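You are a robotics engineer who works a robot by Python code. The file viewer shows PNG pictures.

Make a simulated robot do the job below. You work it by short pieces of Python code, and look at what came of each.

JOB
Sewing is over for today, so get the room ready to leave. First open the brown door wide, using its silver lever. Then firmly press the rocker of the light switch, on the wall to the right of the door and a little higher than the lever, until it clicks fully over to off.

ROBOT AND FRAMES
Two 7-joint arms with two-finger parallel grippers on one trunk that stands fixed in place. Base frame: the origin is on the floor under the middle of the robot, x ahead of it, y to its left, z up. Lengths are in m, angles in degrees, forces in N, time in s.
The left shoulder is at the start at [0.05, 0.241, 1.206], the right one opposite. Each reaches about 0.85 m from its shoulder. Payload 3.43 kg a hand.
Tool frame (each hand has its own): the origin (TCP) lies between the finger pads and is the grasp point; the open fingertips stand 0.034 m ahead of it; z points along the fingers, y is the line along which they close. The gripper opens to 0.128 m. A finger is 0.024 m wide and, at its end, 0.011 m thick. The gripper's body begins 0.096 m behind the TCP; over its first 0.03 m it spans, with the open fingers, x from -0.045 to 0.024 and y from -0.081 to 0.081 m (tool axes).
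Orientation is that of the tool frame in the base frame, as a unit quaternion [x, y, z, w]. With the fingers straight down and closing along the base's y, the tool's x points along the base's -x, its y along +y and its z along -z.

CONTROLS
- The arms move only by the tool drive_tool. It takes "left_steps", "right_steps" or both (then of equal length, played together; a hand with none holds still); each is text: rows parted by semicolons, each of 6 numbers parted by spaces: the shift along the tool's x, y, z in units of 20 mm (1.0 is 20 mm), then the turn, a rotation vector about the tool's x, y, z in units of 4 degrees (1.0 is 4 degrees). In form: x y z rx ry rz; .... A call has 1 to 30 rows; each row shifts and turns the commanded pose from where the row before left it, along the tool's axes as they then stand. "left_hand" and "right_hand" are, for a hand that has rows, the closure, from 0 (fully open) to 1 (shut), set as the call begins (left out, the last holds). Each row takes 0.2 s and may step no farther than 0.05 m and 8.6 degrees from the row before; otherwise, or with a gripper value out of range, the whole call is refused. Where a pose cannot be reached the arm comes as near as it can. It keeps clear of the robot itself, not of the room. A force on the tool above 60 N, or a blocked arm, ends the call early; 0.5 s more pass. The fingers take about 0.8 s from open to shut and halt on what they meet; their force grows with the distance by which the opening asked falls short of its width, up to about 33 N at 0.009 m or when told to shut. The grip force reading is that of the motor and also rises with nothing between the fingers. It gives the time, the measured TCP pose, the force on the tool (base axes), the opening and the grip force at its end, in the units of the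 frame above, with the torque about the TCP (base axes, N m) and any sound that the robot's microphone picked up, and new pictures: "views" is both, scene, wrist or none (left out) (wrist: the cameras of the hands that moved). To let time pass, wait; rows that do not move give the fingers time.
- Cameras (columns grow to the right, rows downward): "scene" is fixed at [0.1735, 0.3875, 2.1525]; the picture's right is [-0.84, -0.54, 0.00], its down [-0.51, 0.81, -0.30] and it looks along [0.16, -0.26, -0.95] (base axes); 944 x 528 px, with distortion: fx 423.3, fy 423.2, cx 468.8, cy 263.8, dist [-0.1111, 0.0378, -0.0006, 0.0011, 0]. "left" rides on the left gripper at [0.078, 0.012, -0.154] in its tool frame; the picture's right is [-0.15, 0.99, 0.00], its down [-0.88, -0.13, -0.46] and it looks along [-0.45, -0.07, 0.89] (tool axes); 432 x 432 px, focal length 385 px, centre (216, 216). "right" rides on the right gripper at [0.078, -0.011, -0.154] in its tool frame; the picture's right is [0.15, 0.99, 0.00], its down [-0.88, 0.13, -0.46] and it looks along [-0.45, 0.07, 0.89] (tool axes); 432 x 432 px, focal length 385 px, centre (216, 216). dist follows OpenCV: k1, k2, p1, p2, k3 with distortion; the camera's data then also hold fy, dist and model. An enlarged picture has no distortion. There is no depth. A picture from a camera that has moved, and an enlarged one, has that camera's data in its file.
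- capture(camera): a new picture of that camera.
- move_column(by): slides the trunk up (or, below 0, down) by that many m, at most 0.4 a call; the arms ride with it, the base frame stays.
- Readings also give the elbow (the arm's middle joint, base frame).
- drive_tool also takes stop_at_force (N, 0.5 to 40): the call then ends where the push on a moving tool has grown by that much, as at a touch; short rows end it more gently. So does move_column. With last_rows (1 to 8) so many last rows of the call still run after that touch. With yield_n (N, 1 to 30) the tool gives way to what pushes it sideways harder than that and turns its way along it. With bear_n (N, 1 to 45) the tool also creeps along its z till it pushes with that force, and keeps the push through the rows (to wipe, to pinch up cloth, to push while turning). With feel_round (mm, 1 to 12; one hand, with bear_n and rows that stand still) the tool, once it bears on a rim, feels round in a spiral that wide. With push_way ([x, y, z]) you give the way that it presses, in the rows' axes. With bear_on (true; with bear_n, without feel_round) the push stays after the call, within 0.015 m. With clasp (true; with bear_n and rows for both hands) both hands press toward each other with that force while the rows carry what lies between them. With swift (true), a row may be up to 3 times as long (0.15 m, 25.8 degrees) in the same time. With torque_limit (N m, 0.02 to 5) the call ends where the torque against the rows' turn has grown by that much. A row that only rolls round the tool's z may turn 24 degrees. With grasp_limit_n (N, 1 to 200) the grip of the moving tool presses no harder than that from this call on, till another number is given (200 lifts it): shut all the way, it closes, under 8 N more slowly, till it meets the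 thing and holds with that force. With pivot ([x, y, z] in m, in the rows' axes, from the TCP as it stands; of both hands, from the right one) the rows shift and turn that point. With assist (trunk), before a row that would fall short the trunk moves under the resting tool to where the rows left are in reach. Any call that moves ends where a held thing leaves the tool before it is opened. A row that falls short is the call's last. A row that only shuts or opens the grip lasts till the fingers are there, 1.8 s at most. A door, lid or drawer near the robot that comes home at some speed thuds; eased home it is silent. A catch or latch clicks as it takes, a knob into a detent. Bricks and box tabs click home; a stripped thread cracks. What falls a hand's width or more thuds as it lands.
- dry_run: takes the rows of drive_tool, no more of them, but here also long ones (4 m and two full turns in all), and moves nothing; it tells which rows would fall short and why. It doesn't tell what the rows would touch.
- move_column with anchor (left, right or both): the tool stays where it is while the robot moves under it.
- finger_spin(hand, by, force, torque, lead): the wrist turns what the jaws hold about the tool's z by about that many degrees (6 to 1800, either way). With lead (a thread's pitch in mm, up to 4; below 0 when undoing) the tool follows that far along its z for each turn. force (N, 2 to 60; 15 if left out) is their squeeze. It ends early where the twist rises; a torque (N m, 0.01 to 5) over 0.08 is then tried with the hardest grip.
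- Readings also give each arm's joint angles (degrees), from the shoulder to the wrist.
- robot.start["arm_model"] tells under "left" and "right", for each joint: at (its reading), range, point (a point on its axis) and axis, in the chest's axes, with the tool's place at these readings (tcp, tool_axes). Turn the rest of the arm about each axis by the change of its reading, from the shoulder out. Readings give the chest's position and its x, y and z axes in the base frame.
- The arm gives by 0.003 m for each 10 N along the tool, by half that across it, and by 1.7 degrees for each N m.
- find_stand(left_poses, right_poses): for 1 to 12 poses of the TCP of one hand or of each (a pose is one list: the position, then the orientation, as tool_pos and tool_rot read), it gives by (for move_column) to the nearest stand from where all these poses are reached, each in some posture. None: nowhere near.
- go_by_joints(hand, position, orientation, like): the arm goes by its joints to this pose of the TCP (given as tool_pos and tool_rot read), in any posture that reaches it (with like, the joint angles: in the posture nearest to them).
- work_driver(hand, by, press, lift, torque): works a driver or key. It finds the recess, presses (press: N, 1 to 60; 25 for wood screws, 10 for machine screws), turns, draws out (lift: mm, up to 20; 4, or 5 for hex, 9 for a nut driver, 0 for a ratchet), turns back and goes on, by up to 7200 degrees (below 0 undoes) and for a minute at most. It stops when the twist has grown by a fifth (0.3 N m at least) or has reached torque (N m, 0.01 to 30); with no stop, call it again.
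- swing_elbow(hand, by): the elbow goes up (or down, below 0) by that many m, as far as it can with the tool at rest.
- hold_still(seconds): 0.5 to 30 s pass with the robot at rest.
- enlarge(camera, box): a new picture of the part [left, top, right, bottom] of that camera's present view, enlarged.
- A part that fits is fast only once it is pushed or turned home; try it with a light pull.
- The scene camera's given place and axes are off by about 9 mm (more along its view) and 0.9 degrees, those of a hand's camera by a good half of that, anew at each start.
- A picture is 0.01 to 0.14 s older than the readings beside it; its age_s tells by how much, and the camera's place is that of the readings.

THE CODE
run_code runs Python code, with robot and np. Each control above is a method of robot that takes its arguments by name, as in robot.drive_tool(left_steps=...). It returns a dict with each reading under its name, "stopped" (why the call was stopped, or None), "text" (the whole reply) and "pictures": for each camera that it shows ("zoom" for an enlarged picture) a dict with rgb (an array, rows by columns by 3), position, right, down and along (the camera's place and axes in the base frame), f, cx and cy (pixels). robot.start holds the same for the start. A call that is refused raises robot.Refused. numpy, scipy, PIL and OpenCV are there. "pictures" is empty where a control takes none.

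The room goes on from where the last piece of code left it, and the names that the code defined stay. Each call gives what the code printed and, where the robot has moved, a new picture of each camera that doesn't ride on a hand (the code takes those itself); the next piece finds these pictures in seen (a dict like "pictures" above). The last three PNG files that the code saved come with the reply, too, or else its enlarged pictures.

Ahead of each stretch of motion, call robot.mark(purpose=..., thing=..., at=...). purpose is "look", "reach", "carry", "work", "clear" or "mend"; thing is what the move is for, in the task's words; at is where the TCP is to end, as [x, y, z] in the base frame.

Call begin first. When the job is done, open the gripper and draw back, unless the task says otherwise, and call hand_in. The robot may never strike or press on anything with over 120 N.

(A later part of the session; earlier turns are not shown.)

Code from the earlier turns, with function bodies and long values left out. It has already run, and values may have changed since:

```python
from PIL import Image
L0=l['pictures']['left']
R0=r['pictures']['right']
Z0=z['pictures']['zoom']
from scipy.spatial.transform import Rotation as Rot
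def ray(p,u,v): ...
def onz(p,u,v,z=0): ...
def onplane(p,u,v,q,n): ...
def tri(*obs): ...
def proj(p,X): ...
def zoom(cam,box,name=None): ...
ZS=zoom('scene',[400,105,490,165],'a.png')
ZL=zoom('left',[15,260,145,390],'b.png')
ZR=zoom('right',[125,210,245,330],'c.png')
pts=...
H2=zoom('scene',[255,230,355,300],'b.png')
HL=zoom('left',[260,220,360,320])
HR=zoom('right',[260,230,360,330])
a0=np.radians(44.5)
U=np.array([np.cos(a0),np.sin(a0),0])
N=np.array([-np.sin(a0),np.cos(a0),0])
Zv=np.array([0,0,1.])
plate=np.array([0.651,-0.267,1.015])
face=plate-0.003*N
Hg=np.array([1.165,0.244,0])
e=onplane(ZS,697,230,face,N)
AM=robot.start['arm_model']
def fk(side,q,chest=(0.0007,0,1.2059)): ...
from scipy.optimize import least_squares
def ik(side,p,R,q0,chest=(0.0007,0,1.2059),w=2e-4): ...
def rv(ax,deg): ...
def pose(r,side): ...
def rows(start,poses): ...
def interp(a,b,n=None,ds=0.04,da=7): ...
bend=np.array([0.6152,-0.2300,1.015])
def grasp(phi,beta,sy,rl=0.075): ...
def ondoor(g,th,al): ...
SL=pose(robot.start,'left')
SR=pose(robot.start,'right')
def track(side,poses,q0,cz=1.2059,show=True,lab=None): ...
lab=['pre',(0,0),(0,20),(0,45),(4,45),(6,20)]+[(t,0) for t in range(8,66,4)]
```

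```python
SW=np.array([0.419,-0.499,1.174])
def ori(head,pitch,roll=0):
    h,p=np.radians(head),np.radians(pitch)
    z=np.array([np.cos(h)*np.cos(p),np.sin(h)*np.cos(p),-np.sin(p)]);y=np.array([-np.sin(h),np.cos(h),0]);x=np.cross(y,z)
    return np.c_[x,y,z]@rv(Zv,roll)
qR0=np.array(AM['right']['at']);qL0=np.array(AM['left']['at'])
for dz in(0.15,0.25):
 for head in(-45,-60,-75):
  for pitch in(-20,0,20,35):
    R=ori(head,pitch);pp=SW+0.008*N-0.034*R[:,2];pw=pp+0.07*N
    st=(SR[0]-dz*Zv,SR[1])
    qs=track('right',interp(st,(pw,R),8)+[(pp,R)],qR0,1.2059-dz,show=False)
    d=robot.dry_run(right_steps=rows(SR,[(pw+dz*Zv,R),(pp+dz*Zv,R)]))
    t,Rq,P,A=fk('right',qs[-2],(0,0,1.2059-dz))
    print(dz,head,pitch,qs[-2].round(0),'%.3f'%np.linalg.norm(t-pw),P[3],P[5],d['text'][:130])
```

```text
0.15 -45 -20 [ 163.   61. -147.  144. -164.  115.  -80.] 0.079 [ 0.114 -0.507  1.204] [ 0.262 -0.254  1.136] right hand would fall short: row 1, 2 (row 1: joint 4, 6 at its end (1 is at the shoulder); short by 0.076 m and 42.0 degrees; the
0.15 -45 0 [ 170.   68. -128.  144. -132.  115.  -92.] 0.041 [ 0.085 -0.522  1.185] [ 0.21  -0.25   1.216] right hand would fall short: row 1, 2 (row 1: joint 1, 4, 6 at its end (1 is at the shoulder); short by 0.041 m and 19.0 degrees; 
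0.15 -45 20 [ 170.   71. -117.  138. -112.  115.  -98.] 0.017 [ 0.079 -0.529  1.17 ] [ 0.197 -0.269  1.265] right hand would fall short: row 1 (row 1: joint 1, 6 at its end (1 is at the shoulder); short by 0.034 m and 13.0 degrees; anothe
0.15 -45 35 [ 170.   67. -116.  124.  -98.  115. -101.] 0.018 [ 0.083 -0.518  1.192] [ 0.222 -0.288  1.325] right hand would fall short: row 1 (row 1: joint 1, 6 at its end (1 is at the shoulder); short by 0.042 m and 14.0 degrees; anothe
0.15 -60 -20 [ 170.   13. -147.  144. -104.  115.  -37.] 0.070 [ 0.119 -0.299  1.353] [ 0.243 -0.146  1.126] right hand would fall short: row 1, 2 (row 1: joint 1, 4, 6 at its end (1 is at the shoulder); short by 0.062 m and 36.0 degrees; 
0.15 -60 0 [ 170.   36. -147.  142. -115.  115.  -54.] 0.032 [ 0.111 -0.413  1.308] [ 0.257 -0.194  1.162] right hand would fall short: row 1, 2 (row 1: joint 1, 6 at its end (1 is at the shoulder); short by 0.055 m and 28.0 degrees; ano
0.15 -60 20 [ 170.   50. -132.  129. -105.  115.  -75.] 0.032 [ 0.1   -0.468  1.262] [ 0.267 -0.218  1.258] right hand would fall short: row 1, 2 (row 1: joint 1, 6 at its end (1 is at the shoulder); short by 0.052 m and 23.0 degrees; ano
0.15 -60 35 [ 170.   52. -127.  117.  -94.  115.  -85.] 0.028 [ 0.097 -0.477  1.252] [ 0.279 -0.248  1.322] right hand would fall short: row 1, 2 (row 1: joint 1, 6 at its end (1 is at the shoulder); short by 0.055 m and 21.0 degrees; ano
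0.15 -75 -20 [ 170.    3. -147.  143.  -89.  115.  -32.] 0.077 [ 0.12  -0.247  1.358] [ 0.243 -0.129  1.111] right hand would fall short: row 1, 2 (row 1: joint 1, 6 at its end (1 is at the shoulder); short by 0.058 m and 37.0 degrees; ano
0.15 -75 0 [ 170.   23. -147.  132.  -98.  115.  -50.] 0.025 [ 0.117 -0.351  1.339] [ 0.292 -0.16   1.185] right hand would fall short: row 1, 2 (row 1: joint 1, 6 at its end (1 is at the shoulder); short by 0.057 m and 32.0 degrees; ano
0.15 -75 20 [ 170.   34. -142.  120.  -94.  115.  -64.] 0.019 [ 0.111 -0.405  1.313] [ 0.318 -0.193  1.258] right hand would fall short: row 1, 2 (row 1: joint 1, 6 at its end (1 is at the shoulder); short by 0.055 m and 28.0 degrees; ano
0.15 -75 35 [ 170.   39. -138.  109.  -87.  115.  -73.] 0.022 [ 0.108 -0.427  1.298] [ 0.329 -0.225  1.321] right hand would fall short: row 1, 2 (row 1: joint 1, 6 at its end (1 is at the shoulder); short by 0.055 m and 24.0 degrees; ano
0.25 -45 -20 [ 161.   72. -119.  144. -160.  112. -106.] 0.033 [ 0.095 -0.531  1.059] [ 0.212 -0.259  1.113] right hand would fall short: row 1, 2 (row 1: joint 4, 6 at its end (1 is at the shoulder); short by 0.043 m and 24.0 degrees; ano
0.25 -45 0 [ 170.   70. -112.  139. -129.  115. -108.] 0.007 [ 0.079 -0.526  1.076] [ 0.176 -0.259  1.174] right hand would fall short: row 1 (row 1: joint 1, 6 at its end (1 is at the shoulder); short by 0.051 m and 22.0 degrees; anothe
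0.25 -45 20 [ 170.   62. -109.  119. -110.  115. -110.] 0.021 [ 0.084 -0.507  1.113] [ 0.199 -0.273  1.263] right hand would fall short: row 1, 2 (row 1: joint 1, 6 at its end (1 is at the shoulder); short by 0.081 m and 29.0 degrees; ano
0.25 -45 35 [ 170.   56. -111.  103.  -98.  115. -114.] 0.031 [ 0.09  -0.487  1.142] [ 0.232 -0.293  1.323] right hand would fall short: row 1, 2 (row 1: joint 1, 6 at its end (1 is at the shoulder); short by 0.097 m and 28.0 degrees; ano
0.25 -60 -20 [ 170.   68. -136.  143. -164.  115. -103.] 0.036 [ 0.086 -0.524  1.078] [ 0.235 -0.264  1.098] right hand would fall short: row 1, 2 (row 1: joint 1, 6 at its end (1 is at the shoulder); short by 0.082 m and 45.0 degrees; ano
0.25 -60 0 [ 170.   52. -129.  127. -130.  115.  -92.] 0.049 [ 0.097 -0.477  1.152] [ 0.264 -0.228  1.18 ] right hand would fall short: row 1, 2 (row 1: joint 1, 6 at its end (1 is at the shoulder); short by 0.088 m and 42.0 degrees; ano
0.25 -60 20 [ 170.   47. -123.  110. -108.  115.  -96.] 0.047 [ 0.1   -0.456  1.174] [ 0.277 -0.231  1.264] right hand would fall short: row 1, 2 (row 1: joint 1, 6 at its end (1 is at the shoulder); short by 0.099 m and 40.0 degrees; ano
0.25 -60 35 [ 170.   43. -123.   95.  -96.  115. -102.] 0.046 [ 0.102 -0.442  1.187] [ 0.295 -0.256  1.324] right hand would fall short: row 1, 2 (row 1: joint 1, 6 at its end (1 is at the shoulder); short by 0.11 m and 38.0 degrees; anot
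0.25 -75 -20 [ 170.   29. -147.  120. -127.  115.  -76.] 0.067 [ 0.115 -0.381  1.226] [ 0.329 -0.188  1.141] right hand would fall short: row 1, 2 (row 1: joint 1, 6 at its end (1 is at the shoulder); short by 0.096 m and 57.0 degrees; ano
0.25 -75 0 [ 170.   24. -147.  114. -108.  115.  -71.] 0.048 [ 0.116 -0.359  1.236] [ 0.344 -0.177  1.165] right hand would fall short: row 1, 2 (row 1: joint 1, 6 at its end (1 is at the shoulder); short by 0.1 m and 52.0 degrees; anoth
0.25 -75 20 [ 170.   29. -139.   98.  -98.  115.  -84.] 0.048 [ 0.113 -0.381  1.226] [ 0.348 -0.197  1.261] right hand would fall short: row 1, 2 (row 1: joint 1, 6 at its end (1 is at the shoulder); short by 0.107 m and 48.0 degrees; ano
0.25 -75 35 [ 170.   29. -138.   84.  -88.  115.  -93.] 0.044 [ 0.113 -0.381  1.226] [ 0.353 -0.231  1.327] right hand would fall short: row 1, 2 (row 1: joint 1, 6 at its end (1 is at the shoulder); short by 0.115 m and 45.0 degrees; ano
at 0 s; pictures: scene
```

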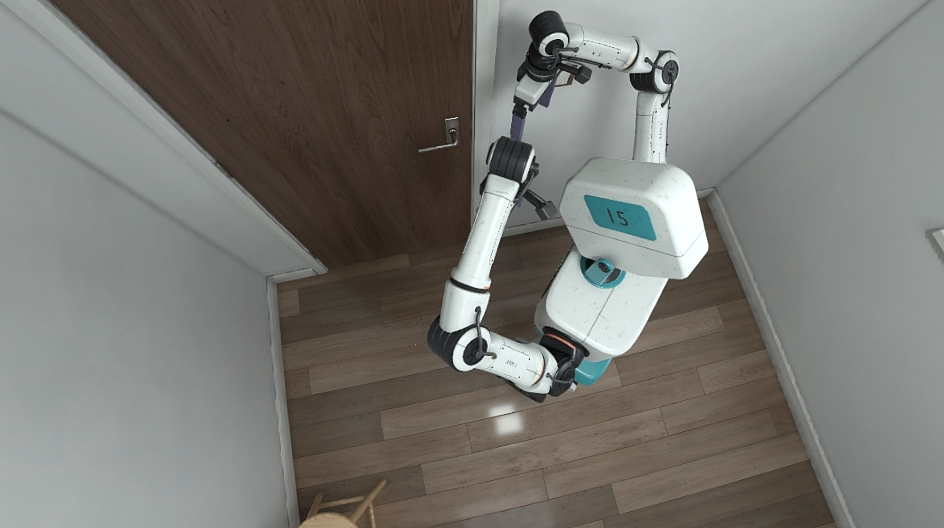

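```python
for dz in(0.06,0.12,0.18):
 for head in(-15,-25,-35):
  for pitch in(10,25,40):
    R=ori(head,pitch);pp=SW+0.008*N-0.034*R[:,2];pw=pp+0.06*N
    st=(SR[0]-dz*Zv,SR[1])
    qs=track('right',interp(st,(pw,R),8)+[(pp,R)],qR0,1.2059-dz,show=False)
    d=robot.dry_run(right_steps=rows(SR,[(pw+dz*Zv,R),(pp+dz*Zv,R)]))
    t,Rq,P,A=fk('right',qs[-2],(0,0,1.2059-dz))
    print(dz,head,pitch,qs[-2].round(0),'%.3f'%np.linalg.norm(t-pw),P[3],P[5],d['text'][:130])
```

```text
0.06 -15 10 [ 161.  126. -100.  144. -111.   82. -156.] 0.039 [-0.    -0.503  0.987] [ 0.126 -0.428  1.249] right hand would fall short: row 1, 2 (row 1: joint 4 at its end (1 is at the shoulder); short by 0.062 m and 21.0 degrees; the la
0.06 -15 25 [ 166.  112. -103.  144. -105.  100. -142.] 0.004 [ 0.031 -0.536  1.051] [ 0.136 -0.391  1.292] right hand would fall short: row 1 (row 1: joint 4 at its end (1 is at the shoulder); short by 0.007 m and 2.0 degrees; another po
0.06 -15 40 [ 167.   98. -106.  133.  -95.  107. -137.] 0.001 [ 0.05  -0.551  1.119] [ 0.171 -0.397  1.348] every row is in reach
0.06 -25 10 [ 155.  112. -102.  144. -121.   88. -137.] 0.059 [ 0.013 -0.536  1.056] [ 0.157 -0.392  1.277] right hand would fall short: row 1, 2 (row 1: joint 4 at its end (1 is at the shoulder); short by 0.066 m and 23.0 degrees; the la
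0.06 -25 25 [ 165.  101. -107.  144. -111.  105. -127.] 0.016 [ 0.045 -0.549  1.103] [ 0.159 -0.359  1.306] right hand would fall short: row 1 (row 1: joint 4 at its end (1 is at the shoulder); short by 0.022 m and 7.0 degrees; another po
0.06 -25 40 [ 168.   92. -111.  135.  -99.  110. -124.] 0.001 [ 0.058 -0.552  1.15 ] [ 0.183 -0.363  1.348] every row is in reach
0.06 -35 10 [ 152.   91. -109.  144. -131.  103. -112.] 0.066 [ 0.063 -0.551  1.157] [ 0.206 -0.322  1.29 ] right hand would fall short: row 1, 2 (row 1: joint 4 at its end (1 is at the shoulder); short by 0.065 m and 24.0 degrees; the la
0.06 -35 25 [ 165.   89. -114.  144. -114.  111. -110.] 0.019 [ 0.063 -0.551  1.164] [ 0.185 -0.319  1.31 ] right hand would fall short: row 1, 2 (row 1: joint 4 at its end (1 is at the shoulder); short by 0.024 m and 8.0 degrees; another
0.06 -35 40 [ 168.   85. -116.  136. -100.  113. -110.] 0.001 [ 0.068 -0.548  1.188] [ 0.201 -0.332  1.348] every row is in reach
0.12 -15 10 [ 169.  113. -100.  144. -110.   92. -145.] 0.015 [ 0.033 -0.534  0.983] [ 0.118 -0.396  1.236] right hand would fall short: row 1 (row 1: joint 4 at its end (1 is at the shoulder); short by 0.024 m and 9.0 degrees; another po
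0.12 -15 25 [ 170.  100. -101.  137. -100.  103. -139.] 0.001 [ 0.048 -0.55   1.051] [ 0.134 -0.387  1.288] every row is in reach
0.12 -15 40 [ 170.   88. -105.  123.  -90.  109. -137.] 0.001 [ 0.06  -0.55   1.114] [ 0.171 -0.397  1.348] every row is in reach
0.12 -25 10 [ 166.  101. -103.  144. -117.   99. -131.] 0.030 [ 0.044 -0.549  1.045] [ 0.142 -0.359  1.256] right hand would fall short: row 1, 2 (row 1: joint 4 at its end (1 is at the shoulder); short by 0.035 m and 13.0 degrees; anothe
0.12 -25 25 [ 170.   93. -106.  140. -105.  108. -125.] 0.001 [ 0.056 -0.552  1.088] [ 0.149 -0.347  1.288] every row is in reach
0.12 -25 40 [ 170.   83. -108.  125.  -93.  112. -125.] 0.001 [ 0.066 -0.547  1.14 ] [ 0.183 -0.363  1.348] every row is in reach
0.12 -35 10 [ 165.   87. -110.  144. -123.  108. -113.] 0.034 [ 0.066 -0.55   1.119] [ 0.175 -0.309  1.263] right hand would fall short: row 1, 2 (row 1: joint 4 at its end (1 is at the shoulder); short by 0.037 m and 14.0 degrees; the la
0.12 -35 25 [ 170.   84. -111.  140. -109.  113. -111.] 0.001 [ 0.066 -0.547  1.136] [ 0.17  -0.31   1.288] every row is in reach
0.12 -35 40 [ 170.   77. -112.  125.  -95.  115. -113.] 0.001 [ 0.073 -0.539  1.172] [ 0.201 -0.332  1.348] every row is in reach
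0.18 -15 10 [ 170.  102.  -97.  140. -107.   95. -140.] 0.001 [ 0.045 -0.548  0.981] [ 0.114 -0.382  1.221] every row is in reach
0.18 -15 25 [ 170.   89.  -98.  126.  -96.  104. -138.] 0.001 [ 0.057 -0.551  1.048] [ 0.134 -0.387  1.288] every row is in reach
0.18 -15 40 [ 170.   79. -102.  111.  -88.  111. -140.] 0.001 [ 0.068 -0.541  1.105] [ 0.171 -0.397  1.348] every row is in reach
0.18 -25 10 [ 170.   94. -102.  143. -115.  102. -127.] 0.001 [ 0.054 -0.552  1.024] [ 0.13  -0.338  1.221] every row is in reach
0.18 -25 25 [ 170.   83. -101.  129. -101.  109. -127.] 0.001 [ 0.064 -0.547  1.08 ] [ 0.149 -0.347  1.288] every row is in reach
0.18 -25 40 [ 170.   74. -104.  113.  -91.  114. -129.] 0.001 [ 0.073 -0.534  1.126] [ 0.183 -0.363  1.348] every row is in reach
0.18 -35 10 [ 170.   84. -108.  144. -120.  110. -113.] 0.001 [ 0.066 -0.547  1.077] [ 0.153 -0.298  1.221] every row is in reach
0.18 -35 25 [ 170.   76. -106.  129. -104.  114. -115.] 0.001 [ 0.072 -0.537  1.117] [ 0.17  -0.31   1.288] every row is in reach
0.18 -35 40 [ 170.   69. -109.  114.  -93.  115. -118.] 0.007 [ 0.079 -0.524  1.152] [ 0.207 -0.333  1.346] right hand would fall short: row 1 (row 1: joint 1, 6 at its end (1 is at the shoulder); short by 0.036 m and 10.0 degrees; anothe
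at 0 s; pictures: scene
```

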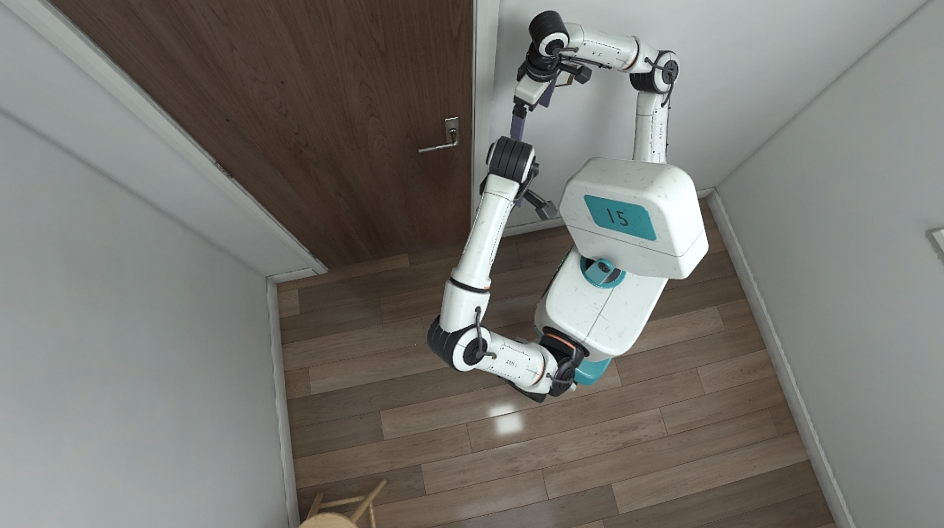

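```python
RR=ori(-28,25);RW=(SW+0.008*N-0.034*RR[:,2]+0.065*N,RR)
def grasp2(phi,beta,rl=0.07,off=0.148):
    z=N*np.cos(np.radians(phi))+U*np.sin(np.radians(phi));y=-Zv;x=np.cross(y,z)
    return bend+rl*U-off*N,rv(U,-beta)@np.c_[x,y,z]
def both(ps,dz):
    ps=[(p+dz*Zv,R) for p,R in ps]
    rw=(RW[0]+dz*Zv,RW[1])
    return robot.dry_run(left_steps=rows(SL,[SL]+ps),right_steps=rows(SR,[rw]*(len(ps)+1)))['text']
lab=['pre',(0,0),(0,20),(0,45),(4,45),(6,20)]+[(t,0) for t in (8,14,20,26,32,38,44,50,54,56,58,60,62)]
print(list(enumerate(lab,2)))
for dz in(0.15,0.2):
  for phi in (25,32,40):
    for beta in(15,22,30):
        g=grasp(phi,beta,-1);pre=(g[0]-0.07*g[1][:,2],g[1])
        print(dz,phi,beta,both([pre]+[ondoor(g,*l) for l in lab[1:]],dz)[:200])
```

```text
[(2, 'pre'), (3, (0, 0)), (4, (0, 20)), (5, (0, 45)), (6, (4, 45)), (7, (6, 20)), (8, (8, 0)), (9, (14, 0)), (10, (20, 0)), (11, (26, 0)), (12, (32, 0)), (13, (38, 0)), (14, (44, 0)), (15, (50, 0)), (16, (54, 0)), (17, (56, 0)), (18, (58, 0)), (19, (60, 0)), (20, (62, 0))]
0.15 25 15 left hand would fall short: row 13, 14, 15, 16, 17, 18, 19, 20 (row 13: joint 3, 5 at its end (1 is at the shoulder); short by 0.047 m and 4.0 degrees; no clear posture reaches the last pose from here
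0.15 25 22 left hand would fall short: row 12, 13, 14, 15, 16, 17, 18, 19, 20 (row 12: joint 3 at its end (1 is at the shoulder); short by 0.023 m and 2.0 degrees; no clear posture reaches the last pose from her
0.15 25 30 left hand would fall short: row 18, 19, 20 (row 18: joint 6, 7 at its end (1 is at the shoulder); short by 0.024 m and 2.0 degrees; no clear posture reaches the last pose from here; it does with the t
0.15 32 15 left hand would fall short: row 13, 14, 15, 16, 17, 18, 19, 20 (row 13: joint 3 at its end (1 is at the shoulder); short by 0.045 m and 4.0 degrees; no clear posture reaches the last pose from here; i
0.15 32 22 left hand would fall short: row 3, 19, 20 (row 3: the arm would meet the robot's body; short by 0.01 m and 0.0 degrees; no clear posture reaches the last pose from here; it does with the tool turned b
0.15 32 30 left hand would fall short: row 2, 18, 19, 20 (row 2: the arm would meet the robot's body; short by 0.026 m and 5.0 degrees; no clear posture reaches the last pose from here; it does with the tool tur
0.15 40 15 left hand would fall short: row 2, 3, 10, 11, 20 (row 2: the arm would meet the robot's body; short by 0.05 m and 12.0 degrees; no clear posture reaches the last pose from here; it does with the tool 
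0.15 40 22 left hand would fall short: row 2, 3, 4, 19, 20 (row 2: the arm would meet the robot's body; short by 0.053 m and 12.0 degrees; no clear posture reaches the last pose from here; it does with the tool 
0.15 40 30 left hand would fall short: row 2, 3, 4, 5, 19, 20 (row 2: the arm would meet the robot's body; short by 0.057 m and 12.0 degrees; another posture of the arm reaches the last pose; with assist the rob
0.2 25 15 left hand would fall short: row 13, 14, 15, 16, 17, 18, 19, 20 (row 13: joint 3, 5 at its end (1 is at the shoulder); short by 0.071 m and 6.0 degrees; no clear posture reaches the last pose from here
0.2 25 22 left hand would fall short: row 18, 19, 20 (row 18: joint 6, 7 at its end (1 is at the shoulder); short by 0.017 m and 2.0 degrees; no clear posture reaches the last pose from here; it does with the t
0.2 25 30 left hand would fall short: row 3, 18, 19, 20 (row 3: the arm would meet the robot's body; short by 0.024 m and 0.0 degrees; no clear posture reaches the last pose from here; it does with the tool tur
0.2 32 15 left hand would fall short: row 13, 19, 20 (row 13: joint 3 at its end (1 is at the shoulder); short by 0.063 m and 5.0 degrees; no clear posture reaches the last pose from here; it does with the tool
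0.2 32 22 left hand would fall short: row 2, 19, 20 (row 2: the arm would meet the robot's body; short by 0.011 m and 3.0 degrees; no clear posture reaches the last pose from here; it does with the tool turned 
0.2 32 30 left hand would fall short: row 2, 3, 19, 20 (row 2: the arm would meet the robot's body; short by 0.021 m and 4.0 degrees; no clear posture reaches the last pose from here; it does with the tool turn
0.2 40 15 left hand would fall short: row 2, 3, 4, 20 (row 2: the arm would meet the robot's body; short by 0.04 m and 10.0 degrees; no clear posture reaches the last pose from here; it does with the tool turne
0.2 40 22 left hand would fall short: row 2, 3, 4, 20 (row 2: the arm would meet the robot's body; short by 0.044 m and 10.0 degrees; no clear posture reaches the last pose from here; it does with the tool turn
0.2 40 30 left hand would fall short: row 2, 3, 4, 5, 19, 20 (row 2: the arm would meet the robot's body; short by 0.049 m and 11.0 degrees; another posture of the arm reaches the last pose; with assist the rob
at 0 s; pictures: scene
```

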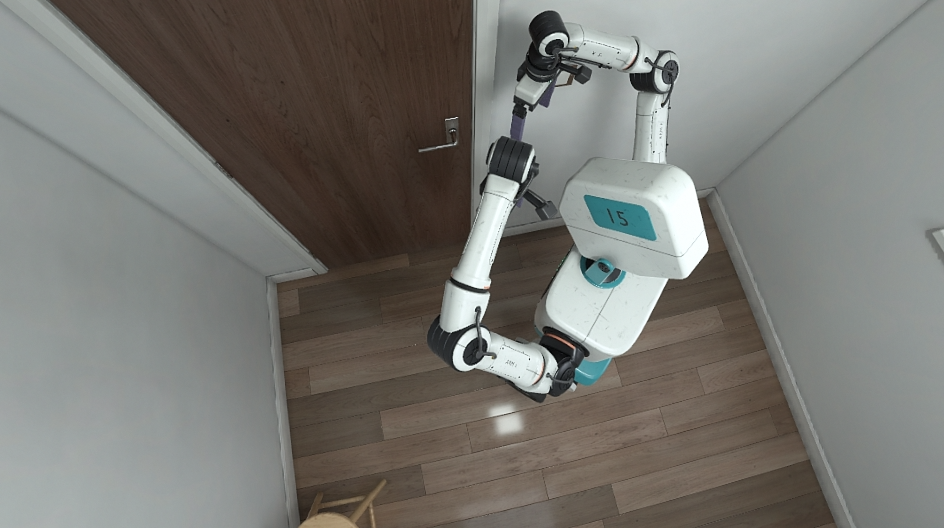

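```python
g=grasp(25,30,-1);pre=(g[0]-0.07*g[1][:,2],g[1])
def back(g,d): return (g[0]-d*g[1][:,2],g[1])
for phi2,beta2 in[(45,30),(55,35),(35,35),(45,40)]:
    g2=grasp2(phi2,beta2)
    ps=[pre,g,ondoor(g,0,45),ondoor(g,4,45)]+[ondoor(g,t,0) for t in(8,16,24,32,40,48,54)]
    a=back(ondoor(g,54,0),0.05);a=(a[0]+np.array([-0.04,0,0]),a[1])
    ps+=[a,(np.array([0.37,0.46,1.05]),ori(-60,45,-90)),(np.array([0.29,0.38,1.05]),ori(-35,55,-90)),(np.array([0.31,0.26,1.05]),ori(0,50,-90)),back(ondoor(g2,54,0),0.07)]+[ondoor(g2,t,0) for t in(54,60,66,72,78,84,88,92)]
    print(phi2,beta2,both(ps,0.15))
g2=grasp2(45,30)
print(ondoor(g,54,0)[1],ori(-60,45,-90),ondoor(g2,54,0)[1],sep='\n')
_=track('left',interp((SL[0]-0.15*Zv,SL[1]),pre,6)+ps[1:],qL0,1.056)
```

```text
45 30 left hand would fall short: row 16, 17, 18, 19, 20 (row 16: joint 4 at its end (1 is at the shoulder); short by 0.038 m and 11.0 degrees; another posture of the arm reaches the last pose; with assist the robot looks for a place from which the rows are in reach)
55 35 left hand would fall short: row 16, 17, 18, 19, 20, 25 (row 16: joint 4 at its end (1 is at the shoulder); short by 0.038 m and 11.0 degrees; no clear posture reaches the last pose from here; it does with the tool turned by [3.0, -5.0, 14.0] degrees about the base axes; with assist the robot looks for a place from which the rows are in reach)
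35 35 left hand would fall short: row 16, 17, 18, 19 (row 16: joint 4 at its end (1 is at the shoulder); short by 0.038 m and 11.0 degrees; another posture of the arm reaches the last pose; with assist the robot looks for a place from which the rows are in reach)
45 40 left hand would fall short: row 16, 17, 18, 19 (row 16: joint 4 at its end (1 is at the shoulder); short by 0.038 m and 11.0 degrees; another posture of the arm reaches the last pose; with assist the robot looks for a place from which the rows are in reach)
[[-0.954  0.083  0.287]
 [-0.211  0.493 -0.844]
 [-0.211 -0.866 -0.453]]
[[-0.866 -0.354  0.354]
 [-0.5    0.612 -0.612]
 [-0.    -0.707 -0.707]]
[[ 0.596 -0.083  0.798]
 [-0.721 -0.493  0.487]
 [ 0.354 -0.866 -0.354]]
0 [141.  18. -87.  83. -48. 101. -96.] e 0.000 0.0 elb [0.24  0.317 1.29 ] wr [0.318 0.052 1.41 ]
1 [139.  17. -91.  87. -57.  87. -87.] e 0.000 0.0 elb [0.251 0.315 1.282] wr [0.333 0.04  1.371]
2 [136.  15. -95.  90. -68.  73. -75.] e 0.000 0.0 elb [0.262 0.303 1.275] wr [0.348 0.019 1.325]
3 [ 134.   10. -101.   91.  -82.   61.  -57.] e 0.000 0.0 elb [0.275 0.277 1.268] wr [ 0.364 -0.01   1.272]
4 [ 130.    2. -107.   87. -100.   54.  -36.] e 0.000 0.0 elb [0.292 0.235 1.251] wr [ 0.383 -0.049  1.214]
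5 [ 123.   -8. -112.   77. -118.   54.  -15.] e 0.000 0.0 elb [0.309 0.18  1.217] wr [ 0.408 -0.097  1.154]
6 [ 114.  -15. -114.   58. -117.   47.  -24.] e 0.000 0.0 elb [0.324 0.145 1.169] wr [ 0.468 -0.115  1.122]
7 [ 99.  -6. -95.  53. -93.  40. -33.] e 0.000 0.0 elb [0.353 0.188 1.102] wr [ 0.527 -0.057  1.108]
8 [100.   5. -96.  69. -95.  39. -31.] e 0.000 0.0 elb [0.357 0.248 1.109] wr [ 0.507 -0.012  1.108]
9 [ 112.    9. -104.   91. -132.   52.  -23.] e 0.000 0.0 elb [0.34  0.271 1.165] wr [ 0.425 -0.015  1.122]
10 [ 114.   29. -105.  110. -132.   44.  -28.] e 0.000 0.0 elb [0.309 0.375 1.166] wr [0.396 0.091 1.122]
11 [ 120.   49. -112.  120. -121.   30.  -48.] e 0.000 0.0 elb [0.243 0.463 1.158] wr [0.382 0.199 1.122]
12 [ 112.   69. -102.  119.  -80.   30. -103.] e 0.000 0.0 elb [0.174 0.523 1.101] wr [0.383 0.309 1.122]
13 [ 105.   78.  -95.  107.  -47.   45. -146.] e 0.000 0.0 elb [0.13  0.541 1.075] wr [0.4   0.417 1.122]
14 [ 102.   78.  -92.   85.  -33.   67. -169.] e 0.000 0.0 elb [0.135 0.54  1.073] wr [0.431 0.522 1.122]
15 [  70.   64.  -41.   60.  -52.   95. -172.] e 0.000 0.1 elb [0.194 0.515 1.02 ] wr [0.464 0.597 1.122]
16 [  67.   72.  -36.   62.  -48.  100. -172.] e 0.000 0.0 elb [0.153 0.533 1.03 ] wr [0.41  0.639 1.145]
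17 [  66.   99.  -41.   89.  -45.   94. -147.] e 0.000 0.0 elb [0.022 0.549 1.085] wr [0.287 0.605 1.217]
18 [  70.  123.  -37.  126.  -46.   78. -110.] e 0.000 0.0 elb [-0.093  0.508  1.125] wr [0.179 0.458 1.243]
19 [ 37. 147.   7. 144. -46.  49. -49.] e 0.014 1.6 elb [-0.09   0.408  1.277] wr [0.171 0.262 1.247]
20 [ -34.  147.   59.  137. -109.   94.   63.] e 0.000 0.1 elb [0.208 0.396 1.275] wr [0.262 0.126 1.155]
21 [ -40.  144.   51.  131. -122.   88.   60.] e 0.000 0.0 elb [0.226 0.411 1.248] wr [0.317 0.154 1.122]
22 [ -33.  124.   42.  135. -132.   78.   44.] e 0.000 0.0 elb [0.163 0.491 1.202] wr [0.313 0.243 1.122]
23 [ -27.  102.   37.  131. -136.   67.   18.] e 0.000 0.0 elb [0.101 0.541 1.119] wr [0.317 0.332 1.122]
24 [ -26.   89.   39.  120. -128.   55.   -9.] e 0.000 0.0 elb [0.068 0.551 1.057] wr [0.331 0.42  1.122]
25 [ -26.   88.   39.  104. -110.   44.  -35.] e 0.000 0.0 elb [0.065 0.551 1.051] wr [0.354 0.507 1.122]
26 [-36.  96.  42.  82. -76.  34. -70.] e 0.000 0.0 elb [0.09  0.548 1.086] wr [0.386 0.59  1.122]
27 [-53. 104.  53.  62. -48.  38. -99.] e 0.000 0.0 elb [0.131 0.538 1.102] wr [0.412 0.643 1.122]
28 [ -66.  120.   47.   28.  -10.   52. -126.] e 0.001 0.1 elb [0.21  0.502 1.112] wr [0.441 0.694 1.122]
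at 0 s; pictures: scene
```

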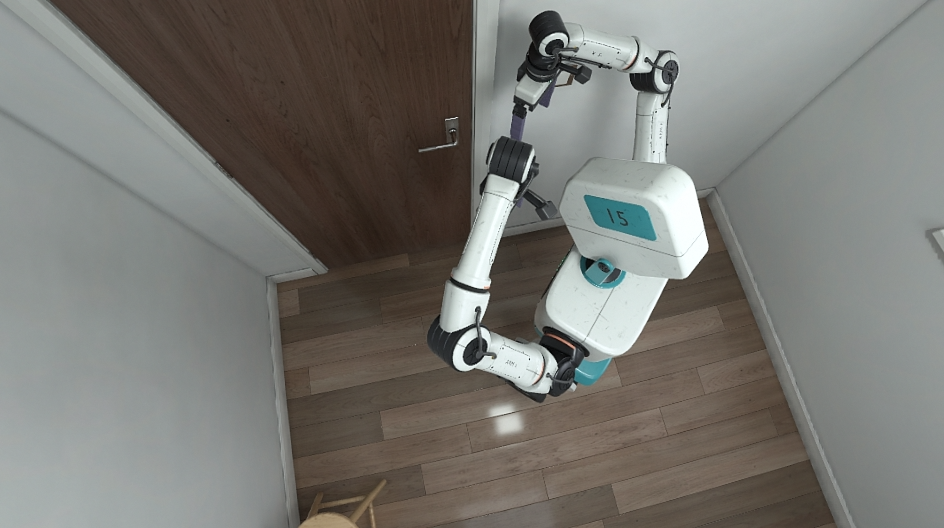

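```python
def show(r,sides=('left',)):
    print('t',r['t'],'stopped',r['stopped'],'chest',r['chest position'])
    for s in sides:
        print(s,*[(k,r[s+'_'+k]) for k in('tool_pos','tool_rot','force','wrist_torque','gripper_width','gripper_force','joint angles','elbow')],sep='\n  ')
    print({k:v for k,v in r.items() if not k.startswith(('left_','right_','chest','trunk')) and k not in('text','pictures','t','stopped')})
g=grasp(25,30,-1);pre=back(g,0.075)
robot.mark(purpose='reach',thing='silver lever of the brown door',at=pre[0].tolist())
r=robot.move_column(by=-0.15)
sl,sr=pose(r,'left'),pose(r,'right')
n=16
def sm(a,b,ss):
    w=Rot.from_matrix(a[1].T@b[1]).as_rotvec()
    return [(a[0]+(b[0]-a[0])*s,a[1]@Rot.from_rotvec(w*s).as_matrix()) for s in ss]
def ease(n,ramp=2):
    v=np.ones(n)
    for i in range(ramp): v[i]=v[-1-i]=(i+1)/(ramp+1)
    return np.cumsum(v)/v.sum()
ls=rows(sl,sm(sl,pre,ease(16,3)));rs=rows(sr,sm(sr,RW,np.r_[ease(13),1,1,1]))
d=robot.dry_run(left_steps=ls,right_steps=rs);print(d['text'])
if 'every row' in d['text']:
    r=robot.drive_tool(left_steps=ls,right_steps=rs,left_hand=0.6,right_hand=1,views='both')
    show(r,('left','right'))
    L1,R1=r['pictures']['left'],r['pictures']['right']
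    Image.fromarray(np.hstack([L1['rgb'],R1['rgb']])).resize((1728,864),Image.LANCZOS).save('h.png')
```

```text
every row is in reach
t 5.9 stopped None chest [0.0007, -0.0012, 1.0568]
left
  ('tool_pos', [0.6058, -0.1608, 1.0493])
  ('tool_rot', [-0.422, 0.741, -0.381, 0.357])
  ('force', [0.0, -0.4, 0.5])
  ('wrist_torque', [-0.01, 0.03, 0.0])
  ('gripper_width', 0.0509)
  ('gripper_force', 0.1)
  ('joint angles', [130.3, -10.9, -119.6, 77.7, -110.8, 47.1, -11.0])
  ('elbow', [0.2871, 0.1643, 1.2417])
right
  ('tool_pos', [0.3394, -0.4338, 1.1879])
  ('tool_rot', [0.204, 0.819, -0.131, 0.521])
  ('force', [0.0, 0.4, 0.4])
  ('wrist_torque', [-0.01, 0.02, 0.01])
  ('gripper_width', 0.0004)
  ('gripper_force', 22.8)
  ('joint angles', [154.2, 85.6, -87.6, 135.6, -103.9, 111.9, -121.1])
  ('elbow', [0.0677, -0.5474, 1.0944])
{"left joints allow a turn about the tool's z of": [30.0, -220.0], "right joints allow a turn about the tool's z of": [290.0, -50.0]}
at 6 s; pictures: scene, h.png
```

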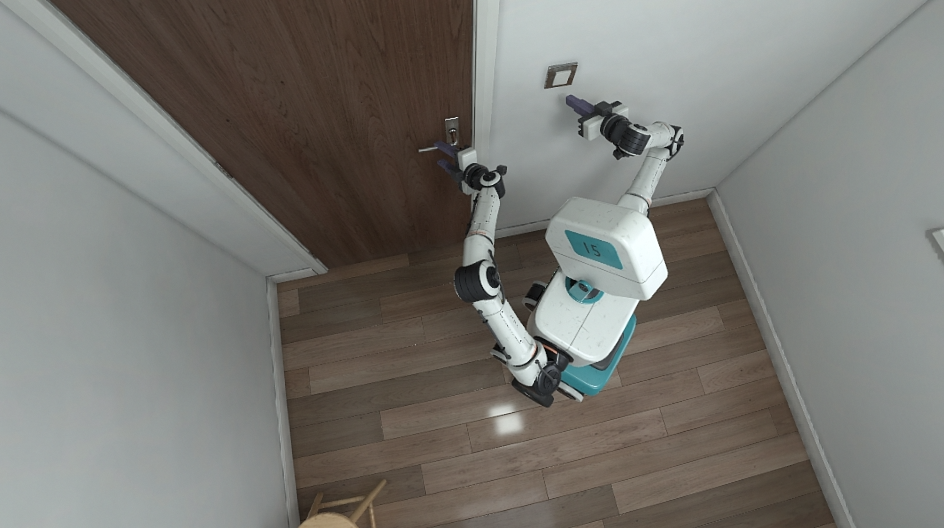

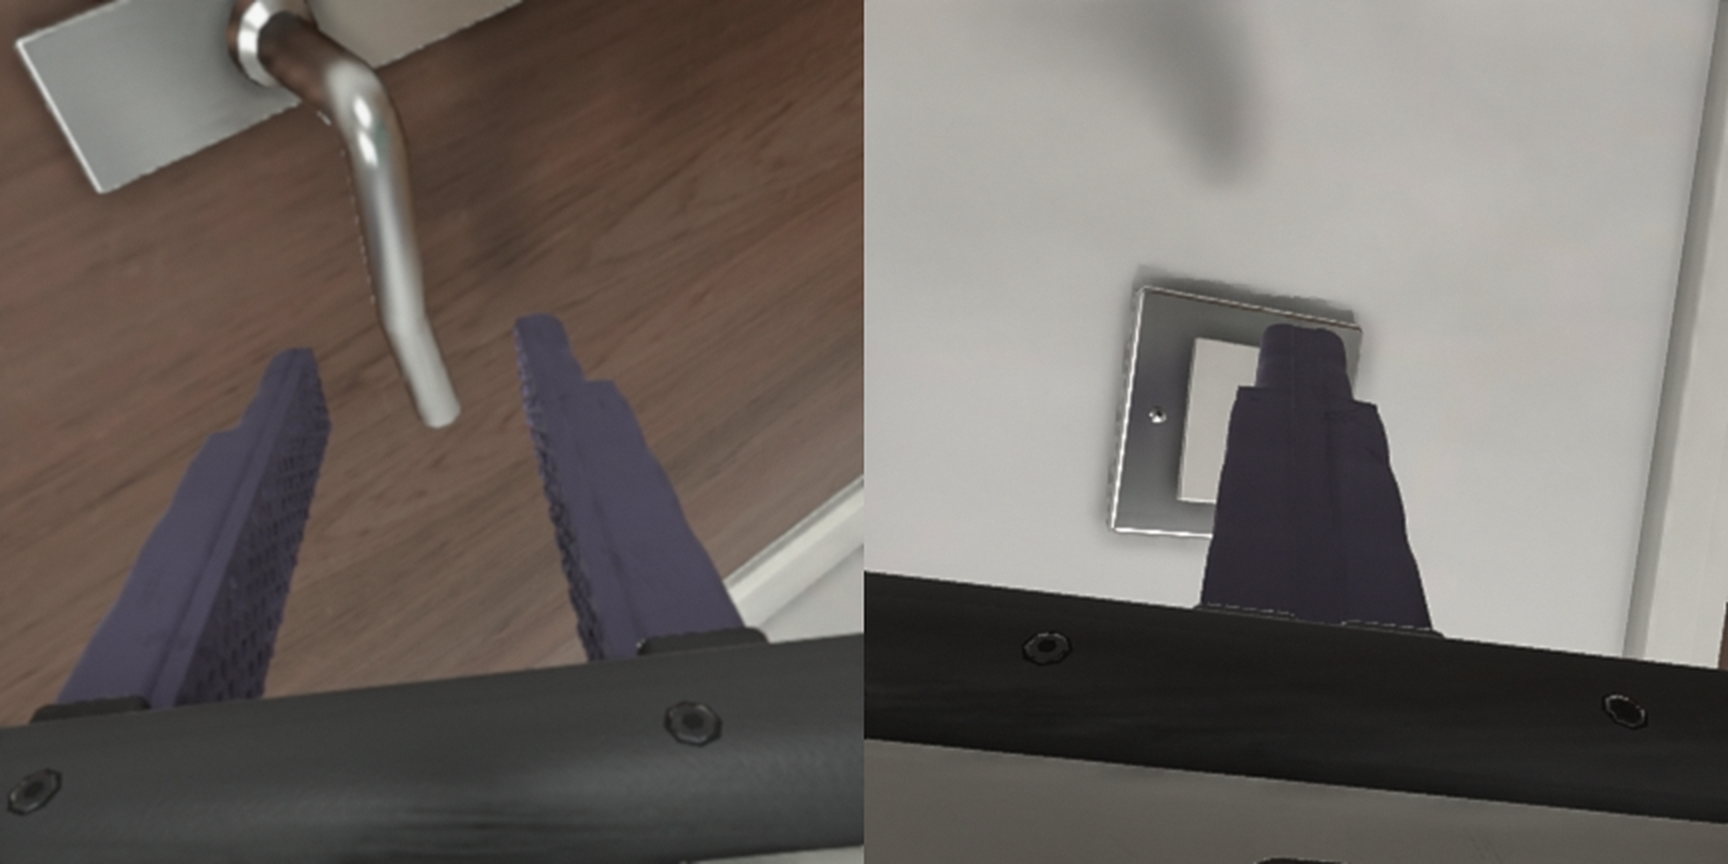

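```python
np.set_printoptions(precision=4,suppress=True,linewidth=160)
for k,uv in dict(tip=(439,414),bend=(352,88),root=(272,45),plTR=(22,43)).items():
    s,l,r_=pts[k]
    print(k,*tri((ZS,*s),(ZL,*l),(ZR,*r_),(L1,uv[0]/2,uv[1]/2)),*tri((ZL,*l),(ZR,*r_),(L1,uv[0]/2,uv[1]/2)))
print('kink',tri((ZS,402,372),(ZL,290,238),(ZR,314,272),(L1,403/2,325/2)))
print('plTL',tri((ZS,473,130),(L1,102/2,191/2)))
print(g[0],proj(L1,g[0])*2)
ZW=zoom('scene',[525,52,605,100],'a.png')
ZWR=zoom('right',[105,125,265,285],'b.png')
cur=pose(r,'left')
ps=[g,ondoor(g,0,15),ondoor(g,0,30),ondoor(g,0,45),ondoor(g,2,45),ondoor(g,4,45),ondoor(g,6,30),ondoor(g,8,15)]+[ondoor(g,t,0) for t in np.arange(10,60,2.5)]
print(robot.dry_run(left_steps=rows(cur,ps))['text'],len(ps))
```

```text
tip [ 0.6954 -0.1486  1.0186] [0.0022, 0.0022, 0.0026, 0.0029] [ 0.6953 -0.1492  1.0193] [0.003, 0.0021, 0.0022]
bend [ 0.6118 -0.2293  1.0228] [0.006, 0.0016, 0.0016, 0.0061] [ 0.6108 -0.2307  1.0249] [0.0038, 0.0008, 0.0038]
root [ 0.641  -0.2595  1.0251] [0.0043, 0.0016, 0.0038, 0.0033] [ 0.6407 -0.2606  1.0262] [0.003, 0.0029, 0.002]
plTR [ 0.6336 -0.2787  1.081 ] [0.0034, 0.0014, 0.0029, 0.0013] [ 0.6343 -0.2799  1.0814] [0.0015, 0.0021, 0.001]
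kink (array([ 0.6524, -0.182 ,  1.0286]), [0.0039, 0.0005, 0.0028, 0.0017])
plTL (array([ 0.6609, -0.2495,  1.0817]), [0.0022, 0.0022])
[ 0.6687 -0.1774  1.015 ] [438.8803 323.6228]
left hand would fall short: row 28 (row 28: joint 6, 7 at its end (1 is at the shoulder); short by 0.02 m and 2.0 degrees; another posture of the arm reaches the last pose; with assist the robot looks for a place from which the rows are in reach) 28
at 6 s; pictures: scene, a.png, b.png
```

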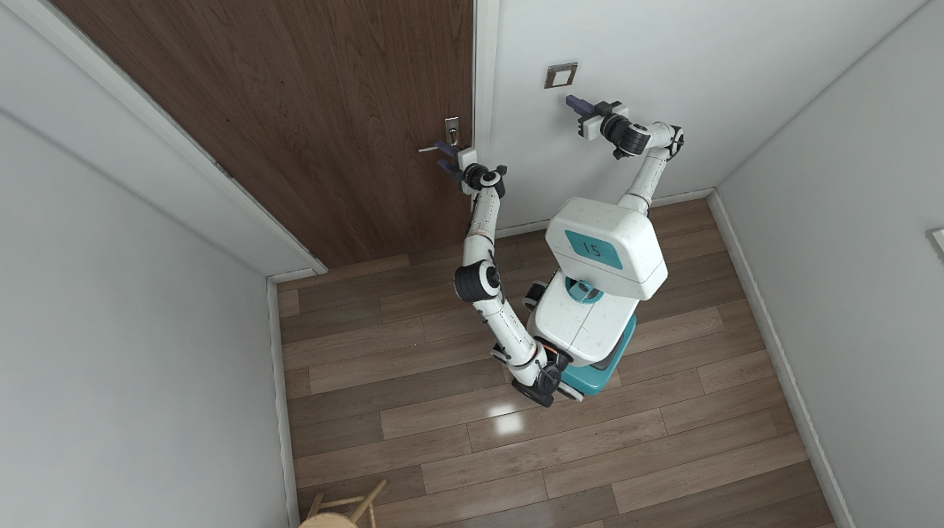

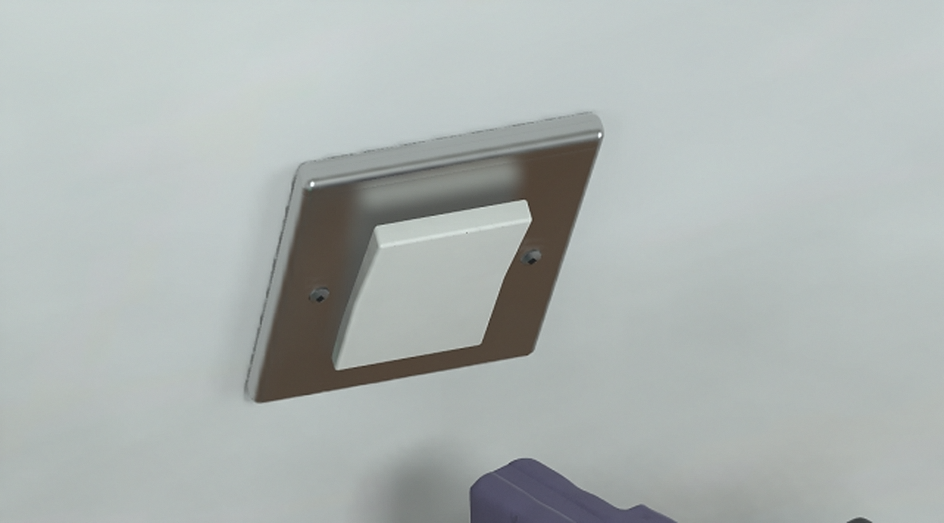

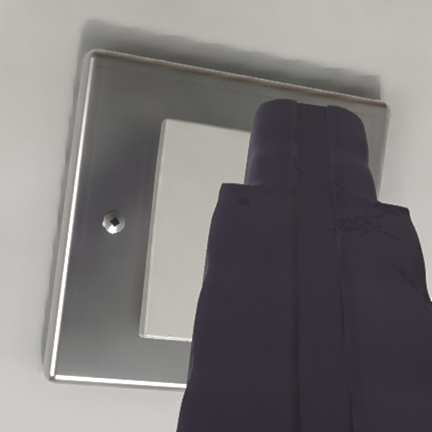

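```python
curL=pose(r,'left');curR=pose(r,'right')
for x in(0.012,-0.012):
    for y in(-0.02545,0.02545): print(x,y,proj(L1,curL[0]+curL[1]@np.array([x,y,0.034]))*2, proj(L0,SL[0]+SL[1]@np.array([x,np.sign(y)*0.064,0.034])), proj(R0,SR[0]+SR[1]@np.array([x,np.sign(y)*0.064,0.034])))
print(proj(ZWR,curR[0]+curR[1]@np.array([0.012,0,0.034])))
obs=[]
for k,(s,l,r_) in pts.items():
    if k in('plBL','key'): obs+=[(k,'L',ZL,l),(k,'R',ZR,r_)]
    else: obs+=[(k,'S',ZS,s),(k,'L',ZL,l),(k,'R',ZR,r_)]
obs+=[('tip','L',L1,(219.5,207)),('bend','L',L1,(176,44)),('root','L',L1,(136,22.5)),('plTR','L',L1,(11,21.5)),('plTL','L',L1,(51,95.5)),('plTL','S',ZS,(473,130)),
('ht','S',H2,(513,167)),('ht','L',HL,(153,254)),('ht','R',HR,(185,241)),('hb','S',H2,(563,212)),('hb','L',HL,(137,196)),('hb','R',HR,(165,182)),
('f1','S',H2,(656,297)),('f1','L',HL,(102,91)),('f1','R',HR,(124,74)),('f2','S',H2,(259,397)),('f2','L',HL,(315,211)),('f2','R',HR,(274,244)),
('f3','S',H2,(422,436)),('f3','L',HL,(272,127)),('f3','R',HR,(267,150)),
('screw','S',ZW,(532,257)),('screw','R',ZWR,(114,222)),('sTR','S',ZW,(601,134)),('sTR','R',ZWR,(52,378)),('sBR','S',ZW,(532,353)),('sBR','R',ZWR,(93,54)),
('sBL','S',ZW,(257,401)),('sBL','R',ZWR,(388,107)),('rTR','S',ZW,(531,219)),('rTR','R',ZWR,(143,337)),('rBR','S',ZW,(481,343)),('rBR','R',ZWR,(165,120))]
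names=sorted({o[0] for o in obs})
X0=np.array([tri(*[(o[2],*o[3]) for o in obs if o[0]==k])[0] for k in names])
def corr(p,e):
    B=np.c_[p['right'],p['down'],p['along']];B2=B@Rot.from_rotvec(e[3:]).as_matrix()
    q=dict(p);q['position']=p['position']+B@e[:3];q['right'],q['down'],q['along']=B2.T;return q
fix=[('L',L1,curL[0]+curL[1]@np.array([0,0,0.034]),(210,186),3),('R',ZWR,curR[0]+curR[1]@np.array([0.011,0,0.033]),(312,104),6)]
def res(v):
    E=dict(S=v[:6],L=v[6:12],R=v[12:18]);X=v[18:].reshape(-1,3);o_=[]
    for k,c,p,uv in obs:
        sg=p['f']/400*(2.5 if k in('bend','root') else 0.7)
        o_+=list((proj(corr(p,E[c]),X[names.index(k)])-uv)/sg)
    for c,p,x,uv,sg in fix:o_+=list((proj(corr(p,E[c]),x)-uv)/sg)
    for k in('f1','f2','f3'):o_.append(X[names.index(k)][2]/0.002)
    for c,s in(('S',1),('L',.55),('R',.55)):o_+=list(E[c][:3]/(0.007*s))+list(E[c][3:]/(np.radians(.6)*s))
    return np.array(o_)
sol=least_squares(res,np.r_[np.zeros(18),X0.ravel()]);v=sol.x
E=dict(S=v[:6],L=v[6:12],R=v[12:18]);X=dict(zip(names,v[18:].reshape(-1,3)))
print(sol.cost,E)
for k in names:print(k,X[k],'u %.4f n %.4f'%(X[k]@U,X[k]@N))
```

```text
0.012 -0.02545 [328.3945 336.1608] [ 87.2456 180.0622] [ 95.4275 149.7969]
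0.012 0.02545 [524.954  307.9454] [334.22   145.5776] [340.5649 183.9695]
-0.012 -0.02545 [346.8139 418.7451] [100.1357 220.2012] [ 95.2559 192.8842]
-0.012 0.02545 [533.3848 393.3814] [334.5066 189.2346] [327.9807 223.6346]
[312.7183 108.6485]
8.71782846240656 {'S': array([ 0.0026,  0.0009, -0.0028,  0.0037, -0.0008, -0.0043]), 'L': array([ 0.0038, -0.0011, -0.0002, -0.0032, -0.0049,  0.0035]), 'R': array([-0.0009,  0.0027, -0.003 ,  0.0029,  0.0044, -0.003 ])}
bend [ 0.6125 -0.2332  1.0224] u 0.2734 n -0.5956
f1 [1.1642 0.2395 0.    ] u 0.9982 n -0.6451
f2 [ 1.3556  0.4577 -0.    ] u 1.2877 n -0.6237
f3 [ 1.237   0.4151 -0.    ] u 1.1733 n -0.5709
hb [1.1577 0.2413 0.2046] u 0.9949 n -0.6393
ht [1.1576 0.241  0.2952] u 0.9946 n -0.6395
key [ 0.647  -0.2645  0.9682] u 0.2760 n -0.6421
plBL [ 0.6623 -0.2511  0.9342] u 0.2964 n -0.6433
plBR [ 0.6349 -0.2795  0.9333] u 0.2569 n -0.6444
plTL [ 0.6659 -0.2528  1.0794] u 0.2978 n -0.6470
plTR [ 0.6372 -0.2808  1.079 ] u 0.2577 n -0.6469
rBR [ 0.3993 -0.5021  1.1662] u -0.0671 n -0.6380
rTR [ 0.3954 -0.4976  1.2199] u -0.0668 n -0.6320
root [ 0.6429 -0.2608  1.0243] u 0.2758 n -0.6366
sBL [ 0.4477 -0.462   1.1522] u -0.0045 n -0.6433
sBR [ 0.3884 -0.5182  1.1529] u -0.0862 n -0.6418
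sTR [ 0.3902 -0.519   1.2337] u -0.0855 n -0.6437
screw [ 0.3956 -0.5106  1.1931] u -0.0757 n -0.6414
tip [ 0.6965 -0.1483  1.0186] u 0.3928 n -0.5940
at 6 s; pictures: none, as the robot has not moved
```

```python
bend=0.2765*U-0.595*N+1.0235*Zv;Hg=np.array([1.160,0.2415,0])
g=grasp(25,30,-1,0.082);g=back((g[0],rv(N,4)@g[1]),0.004)
robot.mark(purpose='reach',thing='silver lever of the brown door',at=g[0].tolist())
r=robot.drive_tool(left_steps=rows(curL,sm(curL,g,ease(6))),left_hand=0.66)
show(r)
if r['stopped'] is None and np.linalg.norm(r['left_force'])<4:
    r=robot.drive_tool(left_steps='0 0 0 0 0 0',left_hand=1,views='wrist')
    show(r)
    Image.fromarray(r['pictures']['left']['rgb']).resize((864,864),Image.LANCZOS).save('h.png')
print(g[0])
```

```text
t 7.5 stopped None chest [0.0006, -0.0012, 1.0565]
left
  ('tool_pos', [0.6703, -0.1677, 1.0249])
  ('tool_rot', [-0.435, 0.741, -0.39, 0.331])
  ('force', [0.2, 0.1, -1.0])
  ('wrist_torque', [-0.02, 0.03, 0.0])
  ('gripper_width', 0.044)
  ('gripper_force', 0.0)
  ('joint angles', [117.6, -13.0, -117.5, 59.3, -109.2, 42.6, -24.4])
  ('elbow', [0.3195, 0.1517, 1.185])
{"left joints allow a turn about the tool's z of": [60.0, -230.0]}
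t 8.5 stopped None chest [0.0008, -0.001, 1.0564]
left
  ('tool_pos', [0.6689, -0.1674, 1.0234])
  ('tool_rot', [-0.44, 0.74, -0.389, 0.327])
  ('force', [-1.7, 1.7, -0.6])
  ('wrist_torque', [-0.16, 0.22, 0.16])
  ('gripper_width', 0.016)
  ('gripper_force', 32.7)
  ('joint angles', [117.5, -13.1, -117.4, 59.3, -108.7, 42.9, -24.3])
  ('elbow', [0.3169, 0.1534, 1.1856])
{"left joints allow a turn about the tool's z of": [60.0, -230.0]}
[ 0.6694 -0.172   1.0254]
at 9 s; pictures: scene, h.png
```

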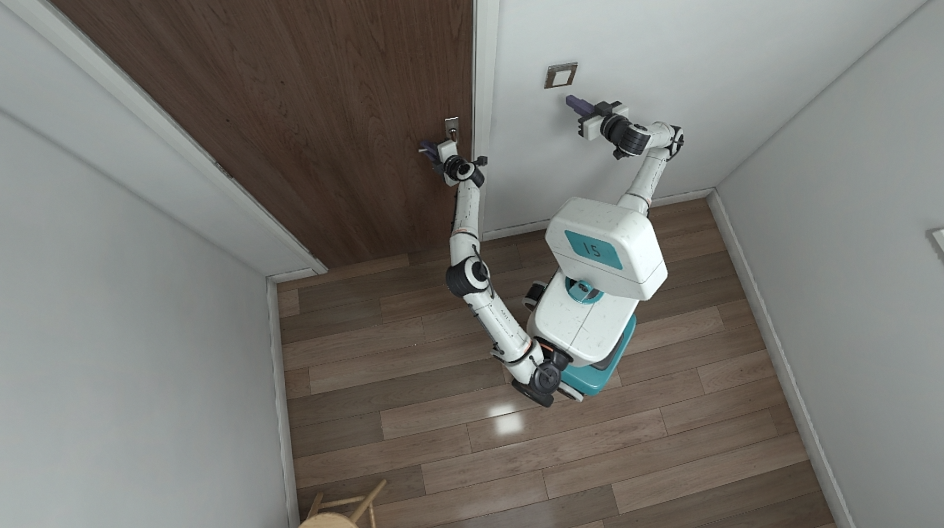

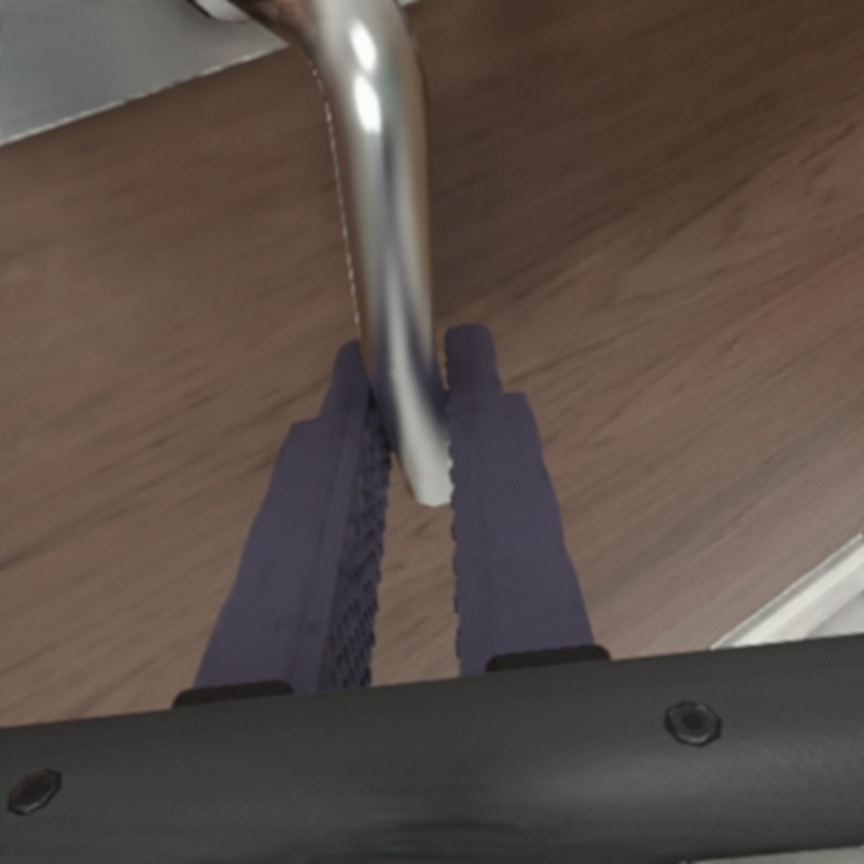

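```python
G0=pose(r,'left')
ps=[ondoor(G0,0,a) for a in(3,6.5,10,13.5,17,20.5,24,27.5,31,34,37,40)]
robot.mark(purpose='work',thing='silver lever of the brown door',at=ps[-1][0].tolist())
r=robot.drive_tool(left_steps=rows(G0,ps),stop_at_force=28,views='wrist')
show(r);print(ps[-1][0])
def lever_angle(p,th=0):
    q=Hg+rv(Zv,th)@(p-Hg)-bend;return np.degrees(np.arctan2(-q[2],q@U)),np.hypot(q[2],q@U),q@N
print(lever_angle(G0[0]),lever_angle(pose(r,'left')[0]))
Image.fromarray(r['pictures']['left']['rgb']).resize((648,648),Image.LANCZOS).save('h.png')
_=zoom('scene',[400,105,490,165],'a.png')
```

```text
t 11.4 stopped None chest [0.0007, -0.0008, 1.0565]
left
  ('tool_pos', [0.6578, -0.1782, 0.9707])
  ('tool_rot', [-0.585, 0.684, -0.435, 0.031])
  ('force', [1.3, 5.3, -0.1])
  ('wrist_torque', [0.24, -0.06, -0.13])
  ('gripper_width', 0.0159)
  ('gripper_force', 33.2)
  ('joint angles', [103.4, -4.7, -102.0, 54.4, -86.8, 37.2, -33.9])
  ('elbow', [0.3495, 0.1979, 1.1236])
{"left joints allow a turn about the tool's z of": [130.0, -210.0]}
[ 0.655  -0.1811  0.9699]
(np.float64(0.06881462139481265), np.float64(0.08326107464753009), np.float64(0.0067636679214196915)) (np.float64(37.92067663982942), np.float64(0.08591373931896318), np.float64(0.00684065590428289))
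at 11 s; pictures: scene, h.png, a.png
```

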